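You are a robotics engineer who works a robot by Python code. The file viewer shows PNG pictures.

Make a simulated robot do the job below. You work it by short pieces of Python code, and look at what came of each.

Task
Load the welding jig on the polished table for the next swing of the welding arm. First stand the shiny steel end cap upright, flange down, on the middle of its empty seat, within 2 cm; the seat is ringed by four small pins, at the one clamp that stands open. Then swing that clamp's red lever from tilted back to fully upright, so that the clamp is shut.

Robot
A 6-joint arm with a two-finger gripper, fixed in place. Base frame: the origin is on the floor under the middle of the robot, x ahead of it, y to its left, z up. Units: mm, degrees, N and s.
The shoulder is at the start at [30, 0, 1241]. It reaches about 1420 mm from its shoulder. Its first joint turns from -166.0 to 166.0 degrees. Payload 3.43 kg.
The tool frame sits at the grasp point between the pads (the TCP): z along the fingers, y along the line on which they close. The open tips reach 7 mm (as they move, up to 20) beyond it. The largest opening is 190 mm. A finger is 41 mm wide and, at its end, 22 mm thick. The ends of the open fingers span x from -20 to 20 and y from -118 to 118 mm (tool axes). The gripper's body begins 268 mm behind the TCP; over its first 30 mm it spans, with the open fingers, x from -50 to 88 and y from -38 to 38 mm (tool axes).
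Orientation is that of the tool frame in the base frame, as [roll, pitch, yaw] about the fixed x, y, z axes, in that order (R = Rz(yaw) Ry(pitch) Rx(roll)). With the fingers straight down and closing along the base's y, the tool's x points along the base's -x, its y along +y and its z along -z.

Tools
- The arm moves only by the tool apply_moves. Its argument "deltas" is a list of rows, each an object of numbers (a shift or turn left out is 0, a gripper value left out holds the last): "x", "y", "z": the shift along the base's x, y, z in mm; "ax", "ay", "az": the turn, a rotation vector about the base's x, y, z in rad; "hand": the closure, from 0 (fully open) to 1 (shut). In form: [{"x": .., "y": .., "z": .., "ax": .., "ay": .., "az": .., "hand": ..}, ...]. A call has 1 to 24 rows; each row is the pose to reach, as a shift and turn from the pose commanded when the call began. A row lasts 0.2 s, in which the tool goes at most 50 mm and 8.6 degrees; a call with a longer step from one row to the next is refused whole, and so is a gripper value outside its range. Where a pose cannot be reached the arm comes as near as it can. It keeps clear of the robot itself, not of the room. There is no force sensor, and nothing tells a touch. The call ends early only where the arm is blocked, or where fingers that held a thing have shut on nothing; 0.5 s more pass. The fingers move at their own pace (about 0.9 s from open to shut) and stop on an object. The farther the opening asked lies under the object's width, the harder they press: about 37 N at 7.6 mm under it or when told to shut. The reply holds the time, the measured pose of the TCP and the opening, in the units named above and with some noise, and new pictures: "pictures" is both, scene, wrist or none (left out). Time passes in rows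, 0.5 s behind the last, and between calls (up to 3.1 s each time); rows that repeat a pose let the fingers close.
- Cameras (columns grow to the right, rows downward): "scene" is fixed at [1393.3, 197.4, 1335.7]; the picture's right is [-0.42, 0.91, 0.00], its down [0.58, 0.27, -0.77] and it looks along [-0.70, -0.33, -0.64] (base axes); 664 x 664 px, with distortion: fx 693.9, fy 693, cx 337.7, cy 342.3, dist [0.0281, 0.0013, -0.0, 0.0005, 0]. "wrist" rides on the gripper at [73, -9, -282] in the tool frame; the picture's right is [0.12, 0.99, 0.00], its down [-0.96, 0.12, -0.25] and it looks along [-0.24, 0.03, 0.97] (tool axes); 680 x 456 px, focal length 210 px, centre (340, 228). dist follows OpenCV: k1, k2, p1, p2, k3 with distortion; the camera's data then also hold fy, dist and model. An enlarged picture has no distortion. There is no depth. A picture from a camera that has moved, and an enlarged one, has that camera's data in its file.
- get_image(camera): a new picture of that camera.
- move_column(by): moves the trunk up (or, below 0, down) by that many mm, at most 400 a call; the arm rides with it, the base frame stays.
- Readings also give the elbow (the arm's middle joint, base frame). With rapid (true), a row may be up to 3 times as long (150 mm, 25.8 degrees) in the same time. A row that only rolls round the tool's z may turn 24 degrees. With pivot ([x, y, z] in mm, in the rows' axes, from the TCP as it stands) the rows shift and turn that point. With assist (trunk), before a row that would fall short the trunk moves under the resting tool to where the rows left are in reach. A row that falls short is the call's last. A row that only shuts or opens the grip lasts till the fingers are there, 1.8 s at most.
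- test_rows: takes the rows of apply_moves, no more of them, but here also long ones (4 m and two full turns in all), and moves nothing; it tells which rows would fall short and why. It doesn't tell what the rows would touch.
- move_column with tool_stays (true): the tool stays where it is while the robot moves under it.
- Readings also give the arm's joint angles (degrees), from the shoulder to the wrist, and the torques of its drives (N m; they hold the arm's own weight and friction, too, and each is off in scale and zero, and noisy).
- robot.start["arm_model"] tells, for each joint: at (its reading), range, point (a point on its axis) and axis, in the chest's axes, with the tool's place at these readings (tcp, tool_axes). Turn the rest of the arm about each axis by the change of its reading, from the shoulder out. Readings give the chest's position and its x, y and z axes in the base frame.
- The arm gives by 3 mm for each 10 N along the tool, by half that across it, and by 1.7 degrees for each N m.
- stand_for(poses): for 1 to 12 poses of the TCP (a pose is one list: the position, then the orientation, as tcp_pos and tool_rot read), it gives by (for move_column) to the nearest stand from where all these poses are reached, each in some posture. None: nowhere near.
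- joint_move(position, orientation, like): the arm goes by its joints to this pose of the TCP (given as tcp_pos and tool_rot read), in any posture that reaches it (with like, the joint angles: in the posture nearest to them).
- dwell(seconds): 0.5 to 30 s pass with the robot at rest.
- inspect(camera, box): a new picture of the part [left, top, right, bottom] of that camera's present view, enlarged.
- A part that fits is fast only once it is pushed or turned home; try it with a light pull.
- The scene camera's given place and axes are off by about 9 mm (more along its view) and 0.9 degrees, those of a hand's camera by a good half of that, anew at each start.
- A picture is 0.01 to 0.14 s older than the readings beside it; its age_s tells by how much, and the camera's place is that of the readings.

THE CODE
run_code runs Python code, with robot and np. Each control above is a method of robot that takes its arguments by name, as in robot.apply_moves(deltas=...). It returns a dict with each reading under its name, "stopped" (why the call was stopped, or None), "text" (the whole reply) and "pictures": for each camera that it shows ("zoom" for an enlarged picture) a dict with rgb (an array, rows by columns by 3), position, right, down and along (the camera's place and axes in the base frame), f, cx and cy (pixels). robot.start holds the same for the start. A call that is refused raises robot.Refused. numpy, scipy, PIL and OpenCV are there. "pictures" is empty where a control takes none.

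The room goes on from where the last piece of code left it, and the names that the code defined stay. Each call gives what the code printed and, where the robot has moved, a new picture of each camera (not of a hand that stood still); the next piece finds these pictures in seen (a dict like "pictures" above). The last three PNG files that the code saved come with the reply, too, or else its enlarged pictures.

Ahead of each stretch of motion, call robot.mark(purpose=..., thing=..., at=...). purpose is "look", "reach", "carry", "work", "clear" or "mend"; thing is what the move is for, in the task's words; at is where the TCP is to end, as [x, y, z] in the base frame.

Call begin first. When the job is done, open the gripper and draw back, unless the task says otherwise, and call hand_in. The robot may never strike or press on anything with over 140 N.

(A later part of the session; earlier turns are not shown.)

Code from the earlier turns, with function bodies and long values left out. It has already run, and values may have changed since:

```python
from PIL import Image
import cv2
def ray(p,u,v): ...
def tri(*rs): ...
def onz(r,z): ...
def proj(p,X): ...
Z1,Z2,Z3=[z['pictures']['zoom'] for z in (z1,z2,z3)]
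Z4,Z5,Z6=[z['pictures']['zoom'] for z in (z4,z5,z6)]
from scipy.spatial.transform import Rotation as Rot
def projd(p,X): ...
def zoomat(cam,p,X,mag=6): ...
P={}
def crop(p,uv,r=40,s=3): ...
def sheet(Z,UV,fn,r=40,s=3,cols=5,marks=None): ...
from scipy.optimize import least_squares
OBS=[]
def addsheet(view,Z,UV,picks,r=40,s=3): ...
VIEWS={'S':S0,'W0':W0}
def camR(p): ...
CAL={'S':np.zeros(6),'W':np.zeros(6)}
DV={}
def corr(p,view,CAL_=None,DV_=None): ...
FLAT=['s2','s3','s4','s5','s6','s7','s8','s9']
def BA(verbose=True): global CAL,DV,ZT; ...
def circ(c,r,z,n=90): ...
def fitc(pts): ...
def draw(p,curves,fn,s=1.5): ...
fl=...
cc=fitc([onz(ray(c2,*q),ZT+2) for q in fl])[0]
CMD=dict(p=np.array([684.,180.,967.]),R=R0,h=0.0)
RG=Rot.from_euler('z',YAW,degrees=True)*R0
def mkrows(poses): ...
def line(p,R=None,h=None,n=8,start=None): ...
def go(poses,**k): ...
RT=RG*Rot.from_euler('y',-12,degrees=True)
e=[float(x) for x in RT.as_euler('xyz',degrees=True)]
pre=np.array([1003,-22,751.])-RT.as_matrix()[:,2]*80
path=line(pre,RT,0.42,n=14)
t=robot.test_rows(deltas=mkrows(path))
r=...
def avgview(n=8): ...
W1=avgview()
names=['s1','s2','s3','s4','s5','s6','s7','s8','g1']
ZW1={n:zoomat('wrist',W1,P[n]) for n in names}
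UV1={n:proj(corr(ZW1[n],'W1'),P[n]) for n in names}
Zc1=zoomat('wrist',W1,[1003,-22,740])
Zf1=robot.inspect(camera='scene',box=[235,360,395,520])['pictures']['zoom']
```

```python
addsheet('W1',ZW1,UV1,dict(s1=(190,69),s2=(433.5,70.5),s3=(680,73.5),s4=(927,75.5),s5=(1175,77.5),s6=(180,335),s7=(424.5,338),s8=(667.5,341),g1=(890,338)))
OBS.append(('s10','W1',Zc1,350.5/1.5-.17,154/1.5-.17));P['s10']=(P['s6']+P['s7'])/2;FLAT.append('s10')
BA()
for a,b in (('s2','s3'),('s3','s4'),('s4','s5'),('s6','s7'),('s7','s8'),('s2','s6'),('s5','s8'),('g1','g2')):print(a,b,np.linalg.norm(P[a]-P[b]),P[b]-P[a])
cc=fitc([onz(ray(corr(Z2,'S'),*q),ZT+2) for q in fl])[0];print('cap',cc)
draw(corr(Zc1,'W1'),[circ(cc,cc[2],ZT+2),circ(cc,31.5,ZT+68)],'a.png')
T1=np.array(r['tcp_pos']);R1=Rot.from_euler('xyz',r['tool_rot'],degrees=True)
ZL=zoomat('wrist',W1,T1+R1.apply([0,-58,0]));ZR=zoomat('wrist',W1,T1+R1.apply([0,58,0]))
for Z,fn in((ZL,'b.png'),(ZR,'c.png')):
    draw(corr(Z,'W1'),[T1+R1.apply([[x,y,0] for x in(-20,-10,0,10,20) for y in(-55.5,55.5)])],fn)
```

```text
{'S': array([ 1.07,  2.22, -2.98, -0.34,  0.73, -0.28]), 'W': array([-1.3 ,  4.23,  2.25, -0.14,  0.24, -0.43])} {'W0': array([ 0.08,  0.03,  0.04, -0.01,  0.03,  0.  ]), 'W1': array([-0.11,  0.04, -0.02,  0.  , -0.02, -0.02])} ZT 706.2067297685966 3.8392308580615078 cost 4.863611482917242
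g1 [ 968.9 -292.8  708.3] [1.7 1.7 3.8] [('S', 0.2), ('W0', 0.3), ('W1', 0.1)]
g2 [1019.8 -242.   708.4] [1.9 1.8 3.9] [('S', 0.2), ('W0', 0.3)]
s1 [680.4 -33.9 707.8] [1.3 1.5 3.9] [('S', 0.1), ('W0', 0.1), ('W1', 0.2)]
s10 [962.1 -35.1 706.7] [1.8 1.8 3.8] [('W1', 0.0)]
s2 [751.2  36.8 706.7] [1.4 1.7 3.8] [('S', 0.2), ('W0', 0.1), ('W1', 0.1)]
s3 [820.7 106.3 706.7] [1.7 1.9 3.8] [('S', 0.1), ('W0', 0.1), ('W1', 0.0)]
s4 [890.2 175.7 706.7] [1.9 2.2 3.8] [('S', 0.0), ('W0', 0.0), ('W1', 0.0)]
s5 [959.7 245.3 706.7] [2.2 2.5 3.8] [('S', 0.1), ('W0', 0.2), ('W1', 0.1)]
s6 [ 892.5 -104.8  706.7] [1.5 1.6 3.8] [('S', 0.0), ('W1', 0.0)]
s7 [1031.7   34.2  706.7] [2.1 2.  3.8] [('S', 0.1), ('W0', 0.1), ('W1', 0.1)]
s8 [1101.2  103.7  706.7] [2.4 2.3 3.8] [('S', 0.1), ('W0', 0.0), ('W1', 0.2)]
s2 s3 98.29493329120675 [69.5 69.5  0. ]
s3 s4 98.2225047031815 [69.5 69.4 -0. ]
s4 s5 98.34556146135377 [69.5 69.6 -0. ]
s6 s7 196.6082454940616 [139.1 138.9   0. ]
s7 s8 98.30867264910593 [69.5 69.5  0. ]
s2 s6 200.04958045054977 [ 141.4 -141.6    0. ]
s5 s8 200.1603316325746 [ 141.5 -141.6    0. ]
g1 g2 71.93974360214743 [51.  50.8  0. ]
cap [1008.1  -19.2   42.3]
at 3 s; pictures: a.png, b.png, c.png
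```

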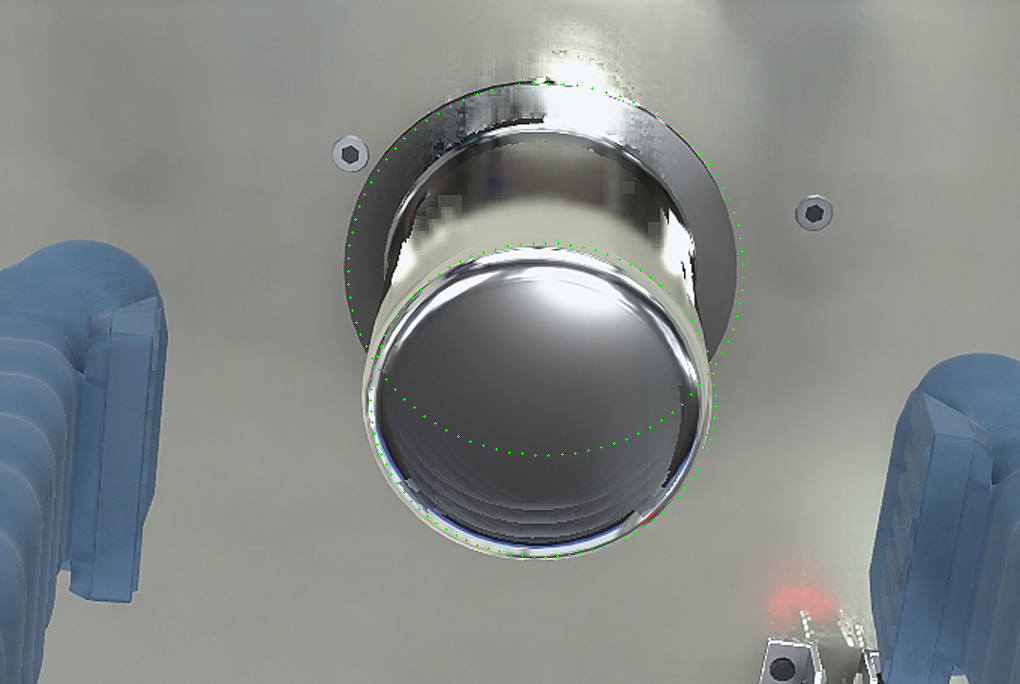

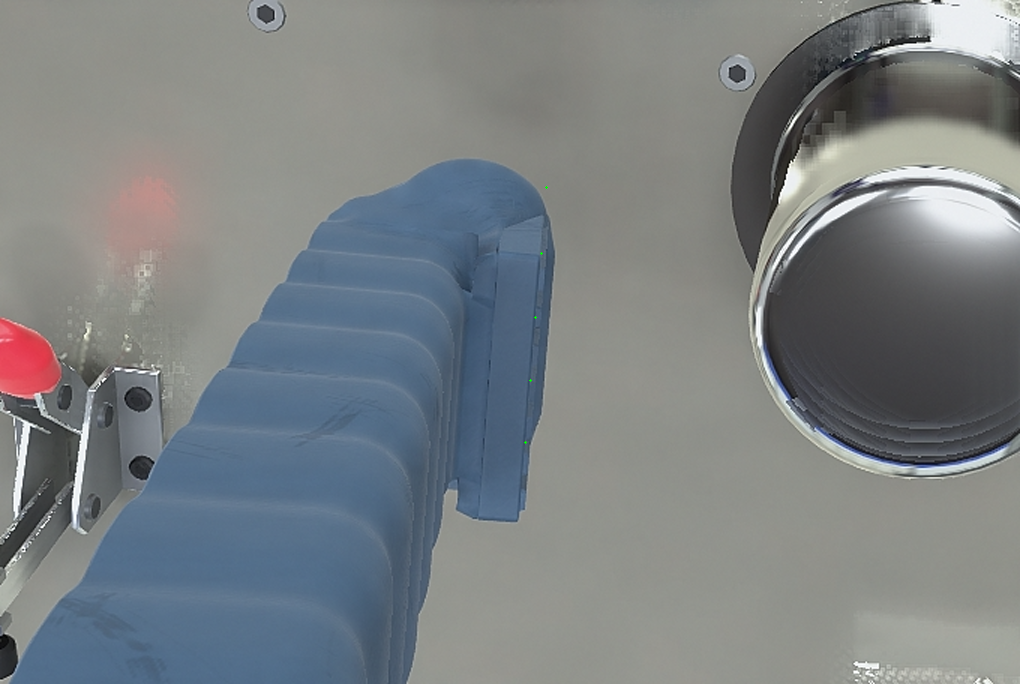

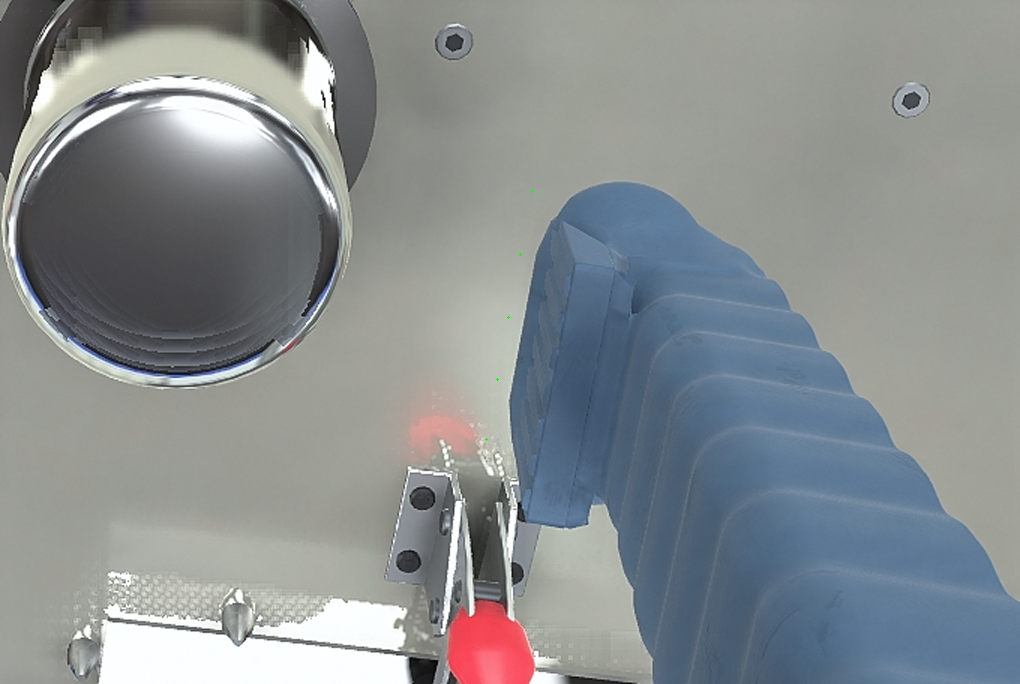

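```python
Zf2=robot.inspect(camera='scene',box=[240,350,350,460])['pictures']['zoom']
def conv(pa,uv,pb):
    o,d=ray(pa,*uv);return proj(pb,o+d*500)
Zs=dict(Lp=ZL,Lm=ZL,Rp=ZR,Rm=ZR,SLp=Zf2,SLm=Zf2)
UVs=dict(Lp=np.array([541,254])/1.5,Lm=np.array([517,521])/1.5,Rp=np.array([574,262])/1.5,Rm=np.array([526,522])/1.5,SLp=conv(Zf1,(324,88),Zf2),SLm=conv(Zf1,(181,97),Zf2))
def enh(p):
    q=dict(p);q['rgb']=np.clip((p['rgb'].astype(float)-40)*2.0,0,255).astype(np.uint8);return q
sheet({k:enh(v) for k,v in Zs.items()},UVs,'a.png',r=40,s=5,cols=3)
```

```text
at 3 s; pictures: a.png
```

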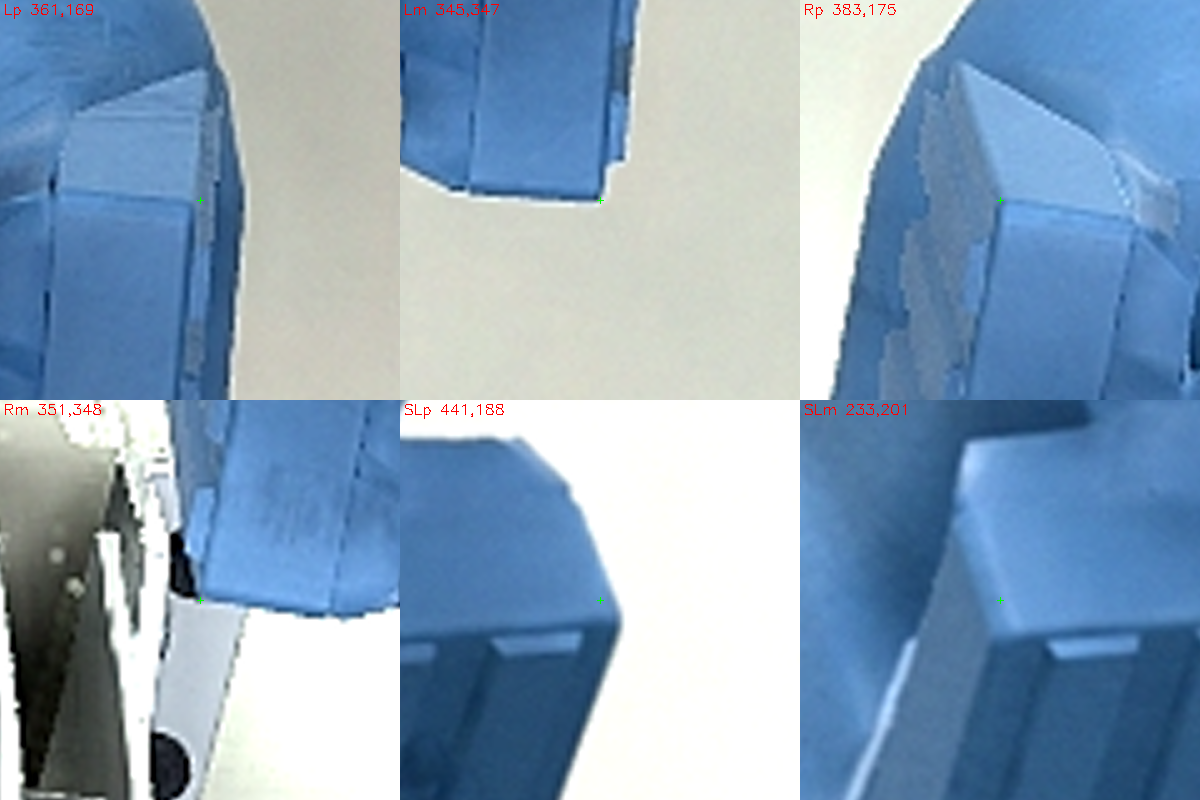

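```python
TOBS=[]
for n,(x,y),sg,v in [('Lp',(194,203),(1,-1),'W1'),('Lm',(601,201),(-1,-1),'W1'),('Rp',(1001,200),(1,1),'W1'),('Rm',(199,598),(-1,1),'W1'),('SLp',(622,617),(1,-1),'S'),('SLm',(996,640),(-1,-1),'S')]:
    TOBS.append((v,Zs[n],UVs[n]-40+np.array([x%400,y%400])/5,sg,T1,R1))
def BA(verbose=True):
    global CAL,DV,ZT
    names=sorted({o[0] for o in OBS});wv=[v for v in VIEWS if v!='S']
    def unpack(x):
        C={'S':x[:6],'W':x[6:12]};D={v:x[16+6*i:22+6*i] for i,v in enumerate(wv)};k=16+6*len(wv)
        return C,D,x[12],{n:x[k+3*i:k+3*i+3] for i,n in enumerate(names)}
    def res(x):
        C,D,zt,X=unpack(x);r=[]
        for n,v,p,u,w in OBS:
            r+=list((projd(corr(p,v,C,D),X[n])-[u,w])/0.6)
        for v,p,uv,sg,T,R in TOBS:
            r+=list((projd(corr(p,v,C,{}),T+R.apply(x[13:16]*[sg[0],sg[1],1]))-uv)/(3 if v=='S' else 1.2))
        r+=list(C['S']/[5,5,8,.55,.55,.55])+list(C['W']/[3,3,4,.3,.3,.3])
        for v in wv:r+=list(D[v]/[.4,.4,.4,.06,.06,.06])
        for n in names:
            if n in FLAT:r.append((X[n][2]-zt-0.5)/0.1)
            r+=list((X[n]-P[n])/300)
        return np.array(r)
    x0=np.r_[CAL['S'],CAL['W'],ZT,19,53,-25,np.zeros(6*len(wv)),np.concatenate([P[n] for n in names])]
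    s=least_squares(res,x0);CAL,DV,ZT,X=unpack(s.x);P.update(X)
    sd=np.sqrt(np.diag(np.linalg.inv(s.jac.T@s.jac)));_,_,szt,SX=unpack(sd)
    with np.printoptions(precision=2):print(CAL,DV,'ZT',ZT,szt,'cost',s.cost,'pad',s.x[13:16],s.fun[2*len(OBS):2*len(OBS)+2*len(TOBS)])
    if verbose:
        for n in names:print(n,X[n],SX[n],[(o[1],round(float(np.hypot(*s.fun[2*i:2*i+2])*.6),1)) for i,o in enumerate(OBS) if o[0]==n])
for n,a,b in [('pA',(236,200.5),(186,166)),('pB',(82,236),(102,238)),('pC',(107,427),(271,390.5)),('pD',(272,385),(355.5,322.5))]:
    OBS.append((n,'S',Z1,*a));OBS.append((n,'W0',Z5,*b))
BA()
cc=fitc([onz(ray(corr(Z2,'S'),*q),ZT+2) for q in fl])[0];print('cap',cc)
flw=[(344.5,262),(360,345),(366,180),(420,120),(480,89),(540,78),(660,117),(715,177),(736.5,262),(729,322),(712,360)]
for dz in(0,1,2,3):print(dz,fitc([onz(ray(corr(Zc1,'W1'),q[0]/1.5-.17,q[1]/1.5-.17),ZT+dz) for q in flw])[0],fitc([onz(ray(corr(Z2,'S'),*q),ZT+dz) for q in fl])[0])
print('seat',(P['g1']+P['g2'])/2,np.mean([P[k] for k in('pA','pB','pC','pD')],0))
```

```text
{'S': array([ 1.92,  2.3 ,  3.32, -0.33,  0.7 , -0.3 ]), 'W': array([-4.  ,  2.09,  4.53, -0.1 ,  0.3 , -0.44])} {'W0': array([ 0.33,  0.02,  0.25, -0.01,  0.09, -0.01]), 'W1': array([-0.05, -0.04, -0.16,  0.01, -0.04, -0.03])} ZT 704.9190713794789 3.647208706686319 cost 13.391287626758682 pad [ 18.64  52.4  -32.3 ] [-0.05 -0.37 -0.28 -0.39  0.17  0.47 -0.39  0.39  0.6   0.44  0.57  0.04]
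g1 [ 966.  -292.3  706.8] [0.8 1.2 3.6] [('S', 0.3), ('W0', 0.3), ('W1', 0.2)]
g2 [1016.7 -241.8  706.8] [0.9 1.1 3.6] [('S', 0.4), ('W0', 0.9)]
pA [ 946.3 -279.3  715.8] [0.8 1.2 3.6] [('S', 0.8), ('W0', 0.7)]
pB [ 979.5 -312.2  715.9] [0.9 1.2 3.6] [('S', 0.4), ('W0', 0.3)]
pC [1036.6 -255.5  715.7] [0.9 1.1 3.6] [('S', 0.1), ('W0', 0.1)]
pD [1003.4 -222.3  715.8] [0.8 1.  3.6] [('S', 0.7), ('W0', 0.7)]
s1 [678.7 -34.7 706.5] [0.6 0.7 3.7] [('S', 0.1), ('W0', 0.2), ('W1', 0.2)]
s10 [959.2 -35.7 705.4] [0.6 0.7 3.6] [('W1', 0.0)]
s2 [749.1  35.7 705.4] [0.5 0.5 3.6] [('S', 0.1), ('W0', 0.1), ('W1', 0.1)]
s3 [818.3 105.  705.4] [0.5 0.4 3.6] [('S', 0.1), ('W0', 0.1), ('W1', 0.1)]
s4 [887.5 174.2 705.4] [0.6 0.4 3.6] [('S', 0.0), ('W0', 0.1), ('W1', 0.1)]
s5 [956.7 243.5 705.4] [0.7 0.5 3.7] [('S', 0.1), ('W0', 0.1), ('W1', 0.1)]
s6 [ 890.  -105.1  705.4] [0.6 0.8 3.6] [('S', 0.0), ('W1', 0.0)]
s7 [1028.4   33.3  705.4] [0.7 0.6 3.6] [('S', 0.0), ('W0', 0.1), ('W1', 0.1)]
s8 [1097.6  102.6  705.4] [0.9 0.6 3.6] [('S', 0.1), ('W0', 0.1), ('W1', 0.3)]
cap [1005.   -19.8   42.1]
0 [1004.5  -20.7   42.3] [1003.8  -20.5   42.2]
1 [1004.2  -20.5   42.1] [1004.4  -20.2   42.2]
2 [1003.9  -20.3   42. ] [1005.   -19.8   42.1]
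3 [1003.6  -20.    41.9] [1005.7  -19.5   42. ]
seat [ 991.4 -267.1  706.8] [ 991.4 -267.3  715.8]
at 3 s; pictures: none, as the robot has not moved
```

```python
G=np.array([1004.7,-19.5,748.])
robot.mark(purpose='reach',thing='steel end cap',at=G.tolist())
path=line(G,RT,0.5,n=6)+[(G,RT,1.0)]
r2=go(path,pictures='both')
W2=r2['pictures']['wrist'];VIEWS['W2']=W2
Zc2=zoomat('wrist',W2,[1004,-20,740]);Zs2=robot.inspect(camera='scene',box=[230,450,370,590])['pictures']['zoom']
cc=np.array([1004.2,-20.4,42.1])
draw(corr(Zc2,'W2'),[circ(cc,cc[2],ZT+1)],'a.png');draw(corr(Zs2,'S'),[circ(cc,cc[2],ZT+1)],'b.png')
```

```text
t: 6.8
tcp_pos: [1002.3, -21.0, 748.1]
tool_rot: [179.9, 12.1, 134.7]
opening: 65.3
joint angles: [-2.5, 69.8, 0.0, 59.6, -13.0, 43.0, 56.8]
joint torques: [-0.56, -45.5, 0.63, -9.83, -0.52, 0.0, -0.12]
elbow: [577.7, 22.5, 1392.3]
joints allow a turn about the tool's z of: [110.0, -230.0]
trunk travel left (down, up): [-218.0, 222.0]
chest position: [2.0, -0.9, 1239.3]
chest axes: [[1.0, 0.0001, -0.0013], [-0.0001, 1.0, 0.0], [0.0013, 0.0, 1.0]]
stopped None cmd [1004.7  -19.5  748. ]
at 7 s; pictures: scene, wrist, a.png, b.png
```

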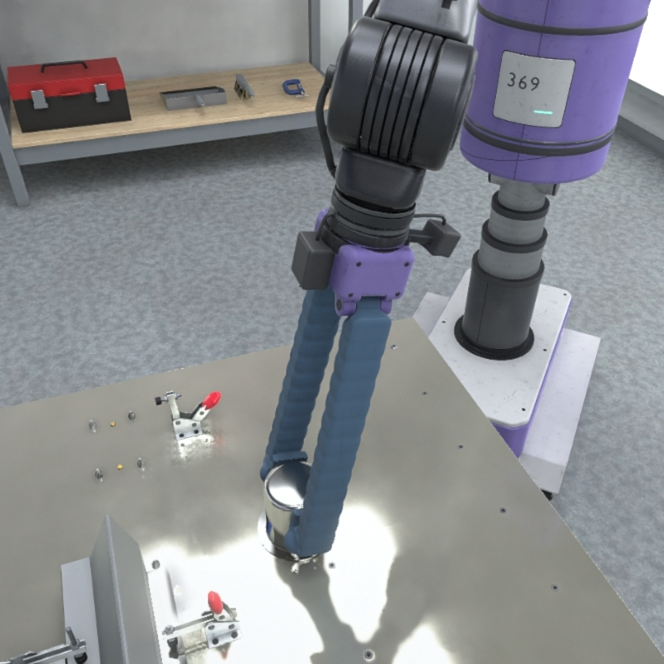

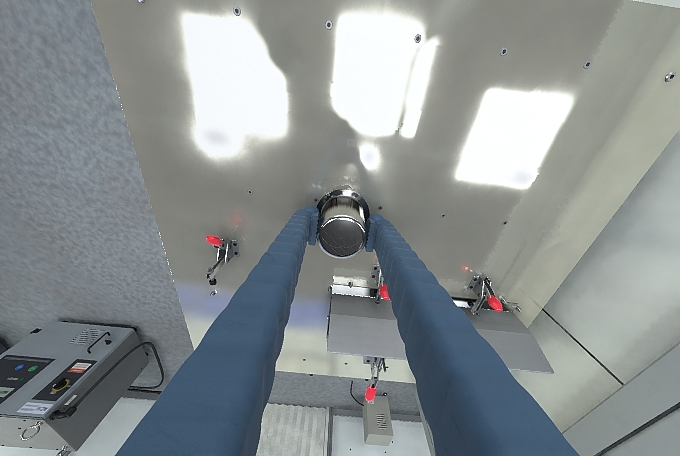

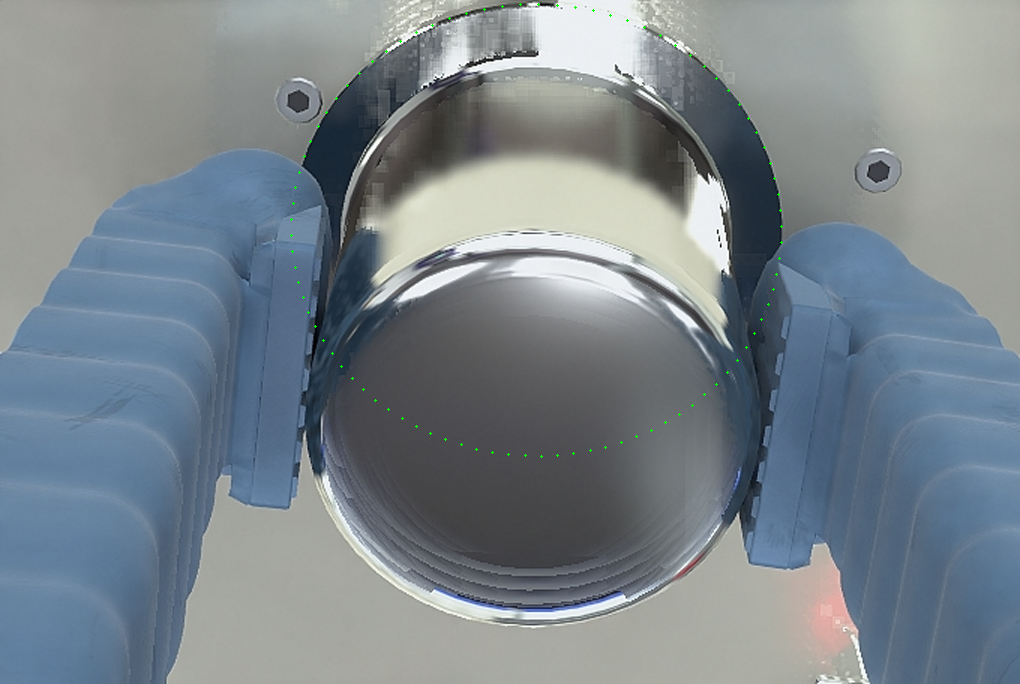

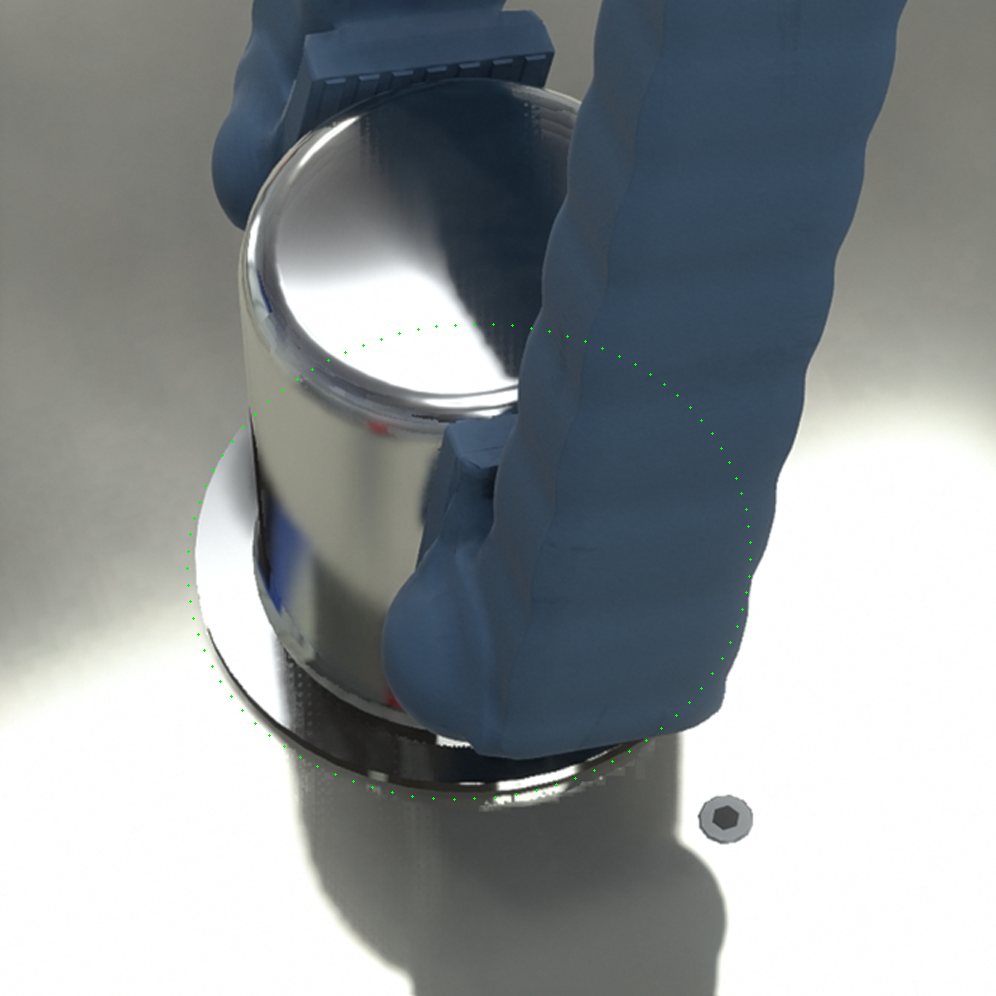

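```python
def findscrew(p,uv,r=45):
    g=cv2.GaussianBlur(p['rgb'].astype(np.float32).mean(2),(0,0),0.8)
    u,v=int(uv[0]),int(uv[1])
    if not(r<u<g.shape[1]-r and r<v<g.shape[0]-r):return None
    w=g[v-r:v+r,u-r:u+r];c=w[r-12:r+12,r-12:r+12];cb=cv2.blur(w,(5,5))[r-12:r+12,r-12:r+12]
    j,i=np.unravel_index(np.argmin(cb),cb.shape);lo=cb[j,i]
    m=(w<lo+28).astype(np.uint8);m=cv2.morphologyEx(m,cv2.MORPH_OPEN,np.ones((3,3)))
    n,lab,st,ce=cv2.connectedComponentsWithStats(m);k=lab[j+r-12,i+r-12]
    if k==0 or st[k,4]>1500 or st[k,4]<25:return None
    return ce[k]+[u-r,v-r]
def autoscrews(view,names,fn):
    Z={};UV={}
    for n in names:
        z=zoomat('wrist',VIEWS[view],P[n])
        if z is None:continue
        q=findscrew(z,proj(corr(z,view),P[n]))
        if q is not None:Z[n]=z;UV[n]=q;print(n,q-proj(corr(z,view),P[n]))
    sheet(Z,UV,fn);return Z,UV
ZW2,UV2=autoscrews('W2',['s2','s3','s4','s5','s6','s7','s8','s10'],'c.png')
Zk2=zoomat('wrist',W2,[935,-215,735])
from scipy.interpolate import BSpline
def spline(ctrl,n,R=None,h=None,hspan=(0,1),rspan=(0,1)):
    C=np.array([CMD['p']]+[np.array(c,float) for c in ctrl]);k=min(3,len(C)-1) if len(C)<5 else 2
    b=BSpline(np.r_[[0]*k,np.linspace(0,1,len(C)-k+1),[1]*k],C,k);Q=b(np.linspace(0,1,600))
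    L=np.r_[0,np.cumsum(np.linalg.norm(np.diff(Q,axis=0),axis=1))];out=[]
    R=CMD['R'] if R is None else R;h=CMD['h'] if h is None else h;a=(R*CMD['R'].inv()).as_rotvec()
    for i in range(1,n+1):
        s=.5-.5*np.cos(np.pi*i/n);p=np.array([np.interp(s*L[-1],L,Q[:,j]) for j in range(3)])
        sh=np.clip((s-hspan[0])/(hspan[1]-hspan[0]),0,1);sr=np.clip((s-rspan[0])/(rspan[1]-rspan[0]),0,1)
        out.append((p,Rot.from_rotvec(sr*a)*CMD['R'],CMD['h']+sh*(h-CMD['h'])))
    return out
SEAT=np.array([991.4,-267.2]);PL=np.r_[SEAT+(G[:2]-[1003.2,-20.0]),748]
path=spline([G+[0,0,20],G+[0,0,85],PL+[4,-2,85],PL+[0,0,45],PL+[0,0,25]],16)
print(np.array([p[0] for p in path]))
robot.mark(purpose='carry',thing='steel end cap',at=PL.tolist())
r3=go(path,pictures='both')
W3=r3['pictures']['wrist'];VIEWS['W3']=W3
Zc3=zoomat('wrist',W3,np.r_[SEAT+[-15,15],715]);Zs3=robot.inspect(camera='scene',box=[50,360,190,500])['pictures']['zoom']
draw(corr(Zc3,'W3'),[circ(SEAT,42.1,ZT+26)]+[P[k] for k in('pA','pB','pC','pD')],'a.png');draw(corr(Zs3,'S'),[circ(SEAT,42.1,ZT+26)],'b.png')
```

```text
s2 [-2.4 -1.5]
s3 [ 0.9 -0.2]
s4 [2.8 0.4]
s5 [2.4 1.3]
s6 [-1.1  3.6]
s7 [1.7 2.4]
s8 [1.8 1.8]
s10 [0.5 3.6]
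[[1004.7  -19.5  751.4]
 [1004.7  -19.5  761.7]
 [1004.7  -19.5  778.2]
 [1004.7  -19.5  800.5]
 [1004.2  -36.2  820. ]
 [1003.2  -66.1  828.1]
 [1002.2  -99.5  831.7]
 [1001.1 -134.4  832.9]
 [1000.  -169.4  832.8]
 [ 998.8 -203.   831.5]
 [ 997.5 -233.9  828.5]
 [ 996.  -260.1  821.9]
 [ 994.  -267.3  803.2]
 [ 993.1 -266.8  786.7]
 [ 992.9 -266.7  776.4]
 [ 992.9 -266.7  773. ]]
t: 10.2
tcp_pos: [992.5, -267.7, 773.6]
tool_rot: [-179.6, 12.0, 134.9]
opening: 65.3
joint angles: [12.8, 69.5, 0.0, 56.4, -9.5, 44.4, 38.6]
joint torques: [-0.03, -47.39, 0.85, -10.79, -0.6, -0.17, -0.06]
elbow: [564.8, -121.8, 1398.4]
joints allow a turn about the tool's z of: [130.0, -210.0]
trunk travel left (down, up): [-218.0, 222.0]
chest position: [1.7, 1.1, 1238.4]
chest axes: [[1.0, 0.0, -0.0014], [0.0, 1.0, 0.0001], [0.0014, -0.0001, 1.0]]
stopped None cmd [ 992.9 -266.7  773. ]
at 10 s; pictures: scene, wrist, c.png, a.png, b.png
```

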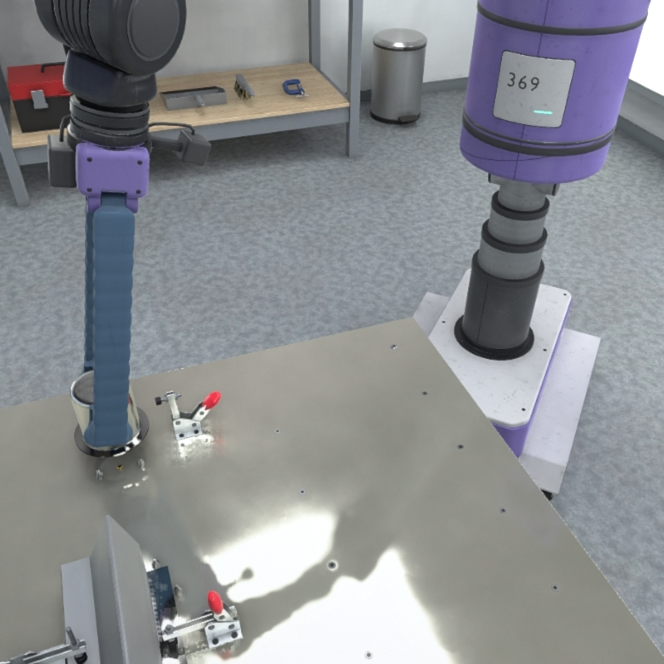

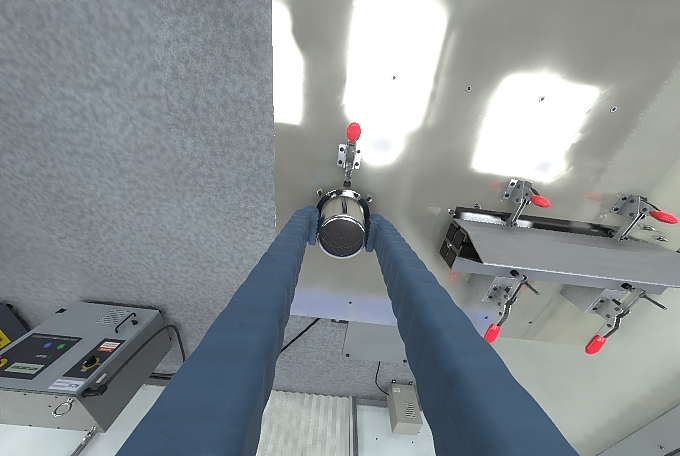

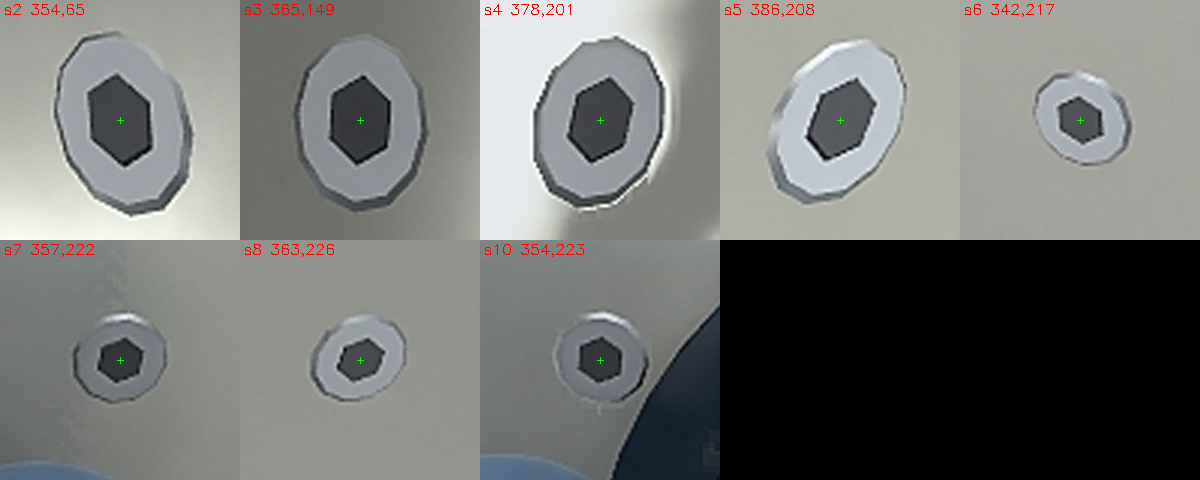

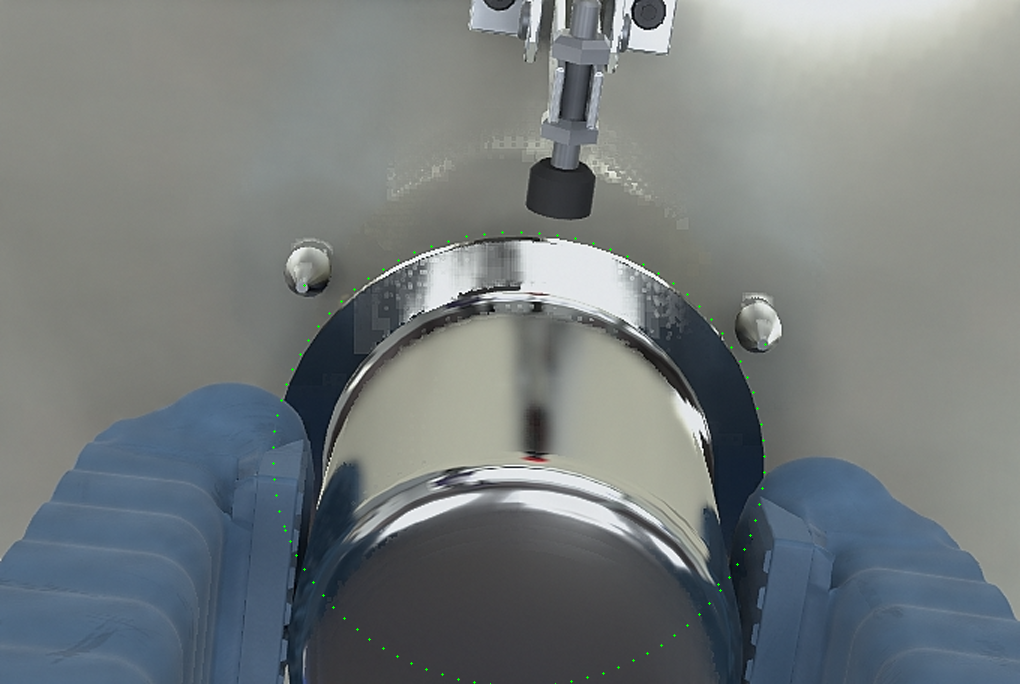

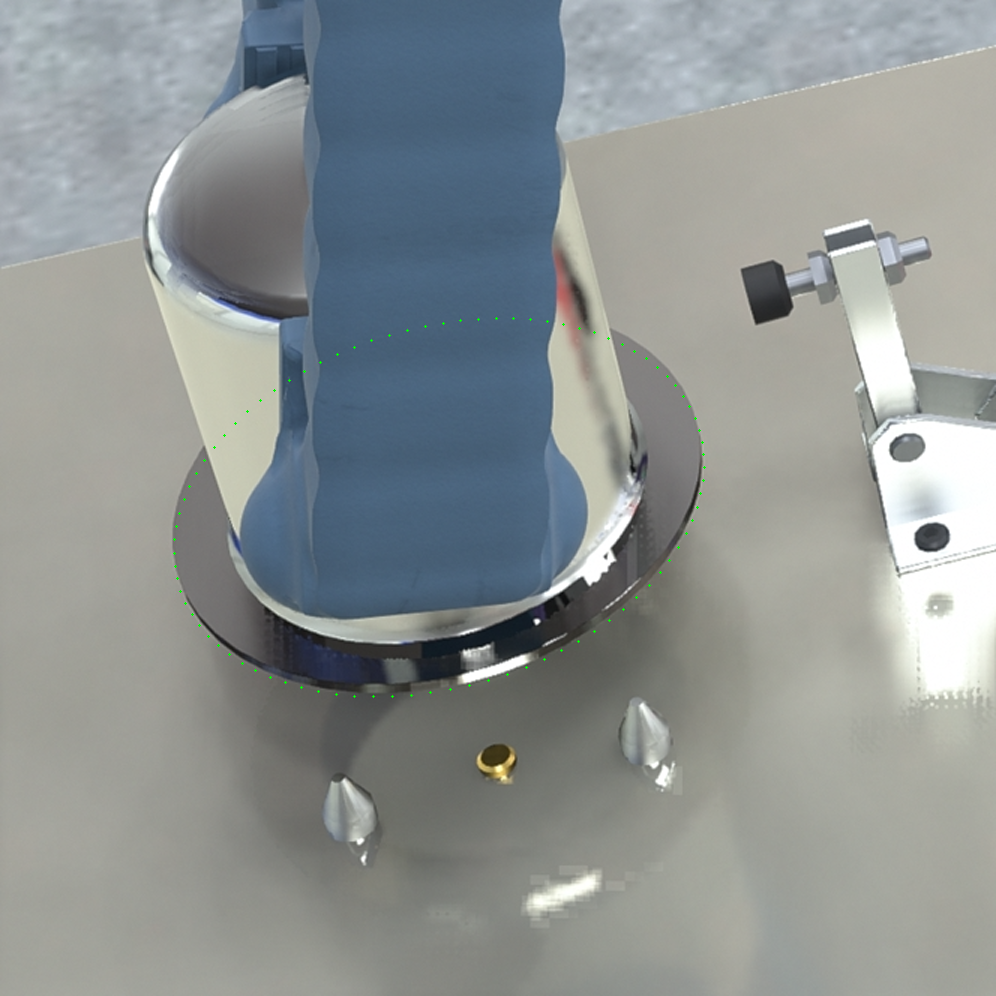

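```python
for n in ZW2:OBS.append((n,'W2',ZW2[n],*UV2[n]))
ZW3,UV3=autoscrews('W3',['s6','s7','s8','s10'],'c.png')
for n in ZW3:
    if np.linalg.norm(UV3[n]-proj(corr(ZW3[n],'W3'),P[n]))<8:OBS.append((n,'W3',ZW3[n],*UV3[n]))
f=lambda q:(q[0]/1.5-.17,q[1]/1.5-.17)
OBS.append(('pA','W3',Zc3,*f((303,286))));OBS.append(('pD','W3',Zc3,*f((763,344))))
BA()
SEAT=np.mean([P[k] for k in('pA','pB','pC','pD')],0)[:2];print('seat',SEAT)
a=[(286,402),(306,350),(345,301),(400,263),(460,243),(525,236),(600,246),(665,278),(715,323),(750,385),(763,450)]
b=[(205,453),(182,497),(175,540),(190,605),(260,668),(380,688),(480,675),(590,628),(670,555),(702,470),(685,392),(650,349),(615,329)]
for dz in(25,26,27,28):print(dz,fitc([onz(ray(corr(Zc3,'W3'),*f(q)),ZT+dz) for q in a])[0],fitc([onz(ray(corr(Zs3,'S'),*f(q)),ZT+dz) for q in b])[0])
Zk3=robot.inspect(camera='wrist',box=[292,115,405,191])['pictures']['zoom']
Zo3=robot.inspect(camera='wrist',box=[470,165,583,241])['pictures']['zoom']
Zo=robot.inspect(camera='scene',box=[150,564,250,664])['pictures']['zoom']
draw(Zk3,[],'a.png');draw(Zo3,[],'b.png');draw(Zo,[],'c.png')
```

```text
s6 [-5.6  2.2]
s7 [-8.1 -0.5]
s8 [-9.3 -1.6]
s10 [-7.4  1.5]
{'S': array([ 1.32,  2.98,  2.91, -0.3 ,  0.74, -0.32]), 'W': array([-4.31,  1.87,  4.62, -0.11,  0.36, -0.37])} {'W0': array([ 0.41,  0.06,  0.17, -0.02,  0.05, -0.08]), 'W1': array([ 0.03,  0.19, -0.27,  0.01, -0.06, -0.06]), 'W2': array([-0.41, -0.51,  0.74,  0.  ,  0.04,  0.02]), 'W3': array([ 0.26,  0.24, -0.54,  0.01,  0.03,  0.09])} ZT 704.6533642448849 2.9723074259920437 cost 25.378492292555663 pad [ 18.68  52.5  -31.73] [-0.16 -0.13 -0.26 -0.12  0.13  0.2  -0.29  0.11  0.65  0.45  0.59  0.03]
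g1 [ 966.2 -292.4  706.5] [0.6 0.8 3. ] [('S', 0.2), ('W0', 0.5), ('W1', 0.2)]
g2 [1016.9 -241.8  706.5] [0.6 0.7 3. ] [('S', 0.5), ('W0', 0.9)]
pA [ 946.6 -279.1  715.6] [0.5 0.8 3. ] [('S', 0.6), ('W0', 0.9), ('W3', 0.4)]
pB [ 979.7 -312.2  715.6] [0.6 0.8 3. ] [('S', 0.5), ('W0', 0.4)]
pC [1036.9 -255.5  715.4] [0.6 0.8 2.9] [('S', 0.1), ('W0', 0.1)]
pD [1003.6 -222.2  715.6] [0.6 0.7 2.9] [('S', 0.5), ('W0', 0.8), ('W3', 0.2)]
s1 [678.8 -34.6 706.4] [0.4 0.5 3. ] [('S', 0.2), ('W0', 0.3), ('W1', 0.3)]
s10 [959.4 -35.9 705.1] [0.5 0.5 3. ] [('W1', 0.4), ('W2', 0.5), ('W3', 0.4)]
s2 [749.1  35.9 705.2] [0.4 0.5 3. ] [('S', 0.2), ('W0', 0.3), ('W1', 0.3), ('W2', 0.4)]
s3 [818.4 105.2 705.2] [0.4 0.4 3. ] [('S', 0.1), ('W0', 0.3), ('W1', 0.2), ('W2', 0.2)]
s4 [887.7 174.4 705.2] [0.5 0.4 3. ] [('S', 0.2), ('W0', 0.1), ('W1', 0.3), ('W2', 0.4)]
s5 [957.  243.7 705.2] [0.6 0.4 3. ] [('S', 0.1), ('W0', 0.2), ('W1', 0.5), ('W2', 0.3)]
s6 [ 890.1 -105.2  705.1] [0.4 0.5 3. ] [('S', 0.6), ('W1', 0.3), ('W2', 0.5), ('W3', 0.3)]
s7 [1028.7   33.4  705.1] [0.6 0.4 3. ] [('S', 0.1), ('W0', 0.2), ('W1', 0.3), ('W2', 0.1)]
s8 [1098.   102.6  705.2] [0.7 0.5 3. ] [('S', 0.1), ('W0', 0.2), ('W1', 0.5), ('W2', 0.3)]
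seat [ 991.7 -267.2]
25 [ 992.5 -266.8   41.9] [ 989.5 -268.9   42.5]
26 [ 992.1 -266.6   41.8] [ 990.1 -268.2   42.4]
27 [ 991.8 -266.3   41.7] [ 990.8 -267.4   42.3]
28 [ 991.5 -266.    41.5] [ 991.5 -266.6   42.2]
at 10 s; pictures: a.png, b.png, c.png
```

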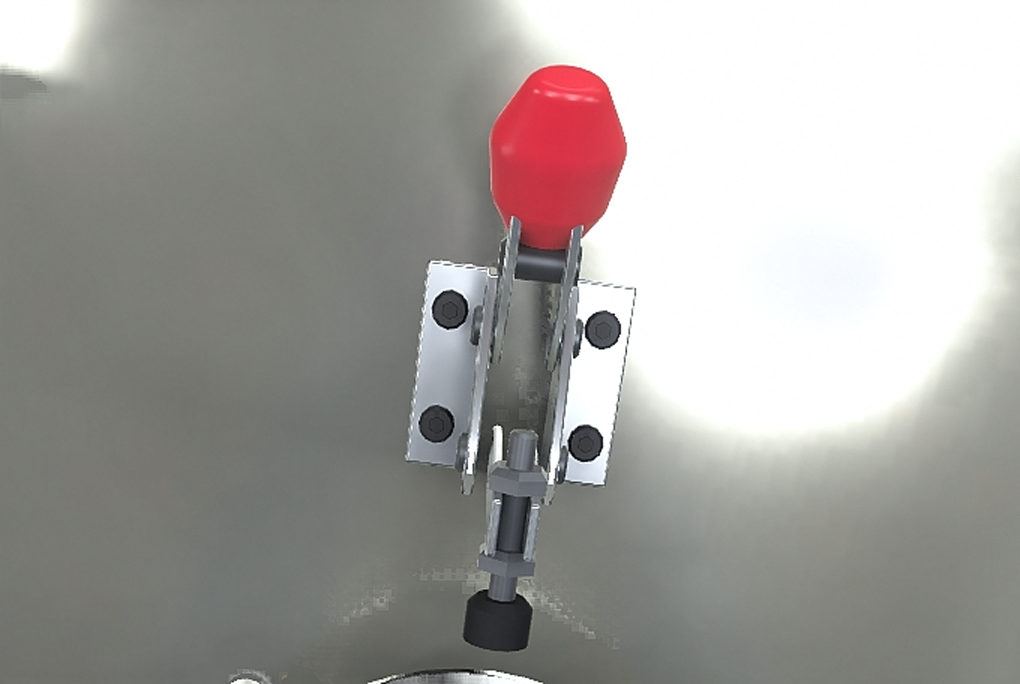

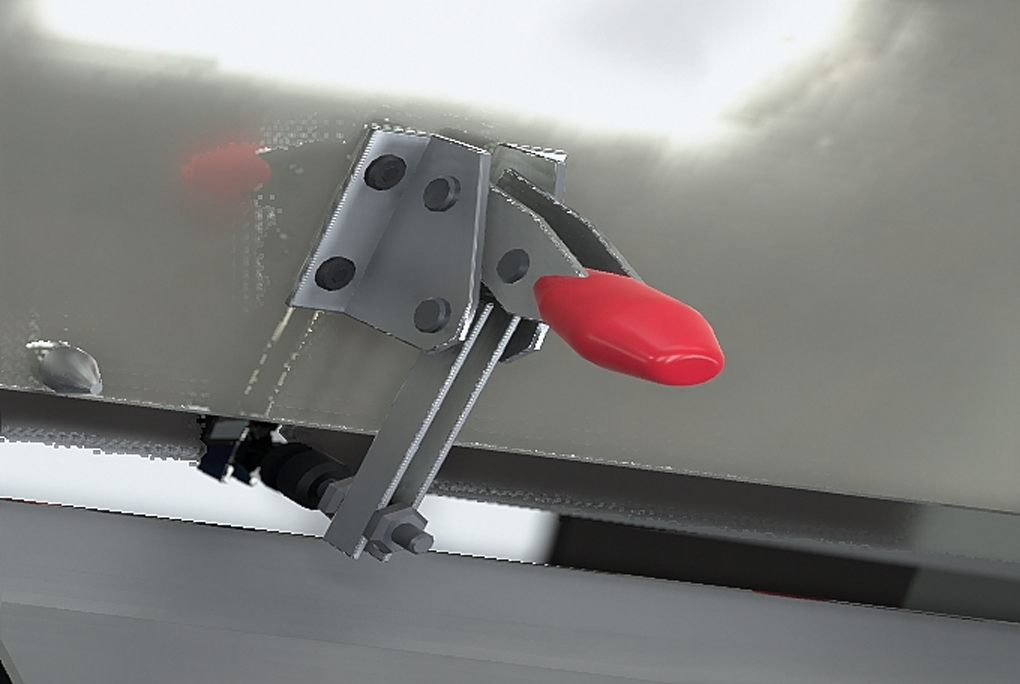

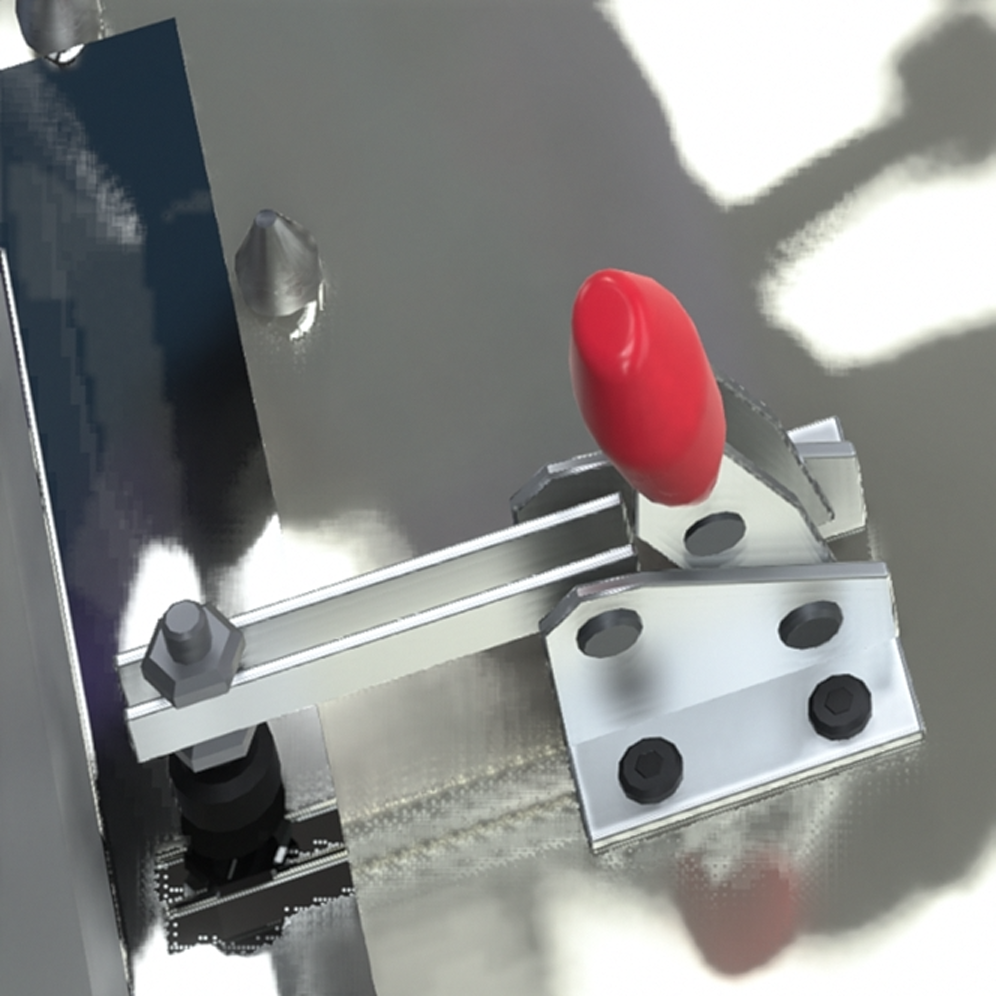

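```python
PL=CMD['p']+[0.1,-0.7,-26.5]
robot.mark(purpose='carry',thing='steel end cap',at=PL.tolist())
r4=go(line(PL,n=6),pictures='both')
W4=r4['pictures']['wrist'];VIEWS['W4']=W4
Zc4=zoomat('wrist',W4,np.r_[SEAT+[-15,15],715]);Zs4=robot.inspect(camera='scene',box=[50,360,190,500])['pictures']['zoom']
draw(corr(Zc4,'W4'),[circ(SEAT,42.1,ZT+1)]+[P[k] for k in('pA','pB','pC','pD')],'a.png');draw(corr(Zs4,'S'),[circ(SEAT,42.1,ZT+1)],'b.png')
A=np.array([1,-1,0])/2**.5;B=np.array([1,1,0])/2**.5;O=np.r_[SEAT,ZT]
J=lambda X:np.array([(X-O)@A,(X-O)@B,X[2]-ZT]);Ji=lambda a,b,z:O+a*A+b*B+[0,0,z]
c4=corr(Z4,'S');k3=corr(Zk3,'W3');o3=corr(Zo3,'W3');os_=corr(Zo,'S')
print('open clamp')
for n,a,b in[('boltF',(275,432),(586,443)),('boltR',(373,407),(603,329)),('rivR',(358,365),(581,339)),('rivF',(253,351),(565,464)),('tip',(521,158),(568,78)),('rub',(104,208),(496,641)),('rivL',(410,286),(583,266))]:
    X,e=tri(ray(c4,*a),ray(k3,*f(b)));print(n,J(X),e)
print('shut clamp')
for n,a,b in[('boltF',(649,767),(338,274)),('boltR',(839,703),(388,173)),('rivR',(812,627),(438,194)),('rivF',(610,637),(429,315)),('tip',(606,312),(688,366)),('rub',(230,825),(270,462)),('rivL',(715,537),(511,265))]:
    X,e=tri(ray(os_,*f(a)),ray(o3,*f(b)));print(n,J(X),e)
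```

```text
t: 11.7
tcp_pos: [991.9, -268.6, 749.2]
tool_rot: [179.9, 12.0, 134.7]
opening: 65.3
joint angles: [13.0, 71.2, 0.0, 56.1, -9.3, 42.7, 38.5]
joint torques: [0.35, -46.86, 0.34, -10.05, -0.5, -0.24, -0.1]
elbow: [569.6, -125.3, 1384.2]
joints allow a turn about the tool's z of: [130.0, -210.0]
trunk travel left (down, up): [-218.0, 222.0]
chest position: [1.6, 1.1, 1238.4]
chest axes: [[1.0, 0.0, -0.0014], [0.0, 1.0, 0.0001], [0.0014, -0.0001, 1.0]]
stopped None cmd [ 993.  -267.4  746.5]
open clamp
boltF [-75.3  12.5   2.8] [0.0, 0.0]
boltR [-93.3  12.4   2.8] [0.0, 0.0]
rivR [-92.2   8.6  10.6] [0.0, 0.0]
rivF [-74.4   8.4  20.3] [0.1, 0.1]
tip [-128.    -0.3   43.3] [0.3, 0.3]
rub [-54.4   0.   55.2] [0.1, 0.1]
rivL [-103.9    6.4   24.9] [0.0, 0.0]
shut clamp
boltF [-56.1 267.7 -14.9] [2.0, 2.0]
boltR [-74.8 267.7 -14.9] [1.8, 1.8]
rivR [-74.  266.8  -1.5] [1.3, 1.3]
rivF [-55.6 266.9   8.7] [1.4, 1.4]
tip [-62.5 264.6  57.8] [0.2, 0.2]
rub [-19.9 264.9  -6.2] [0.1, 0.1]
rivL [-67.2 266.6  19.2] [0.8, 0.8]
at 12 s; pictures: scene, wrist, a.png, b.png
```

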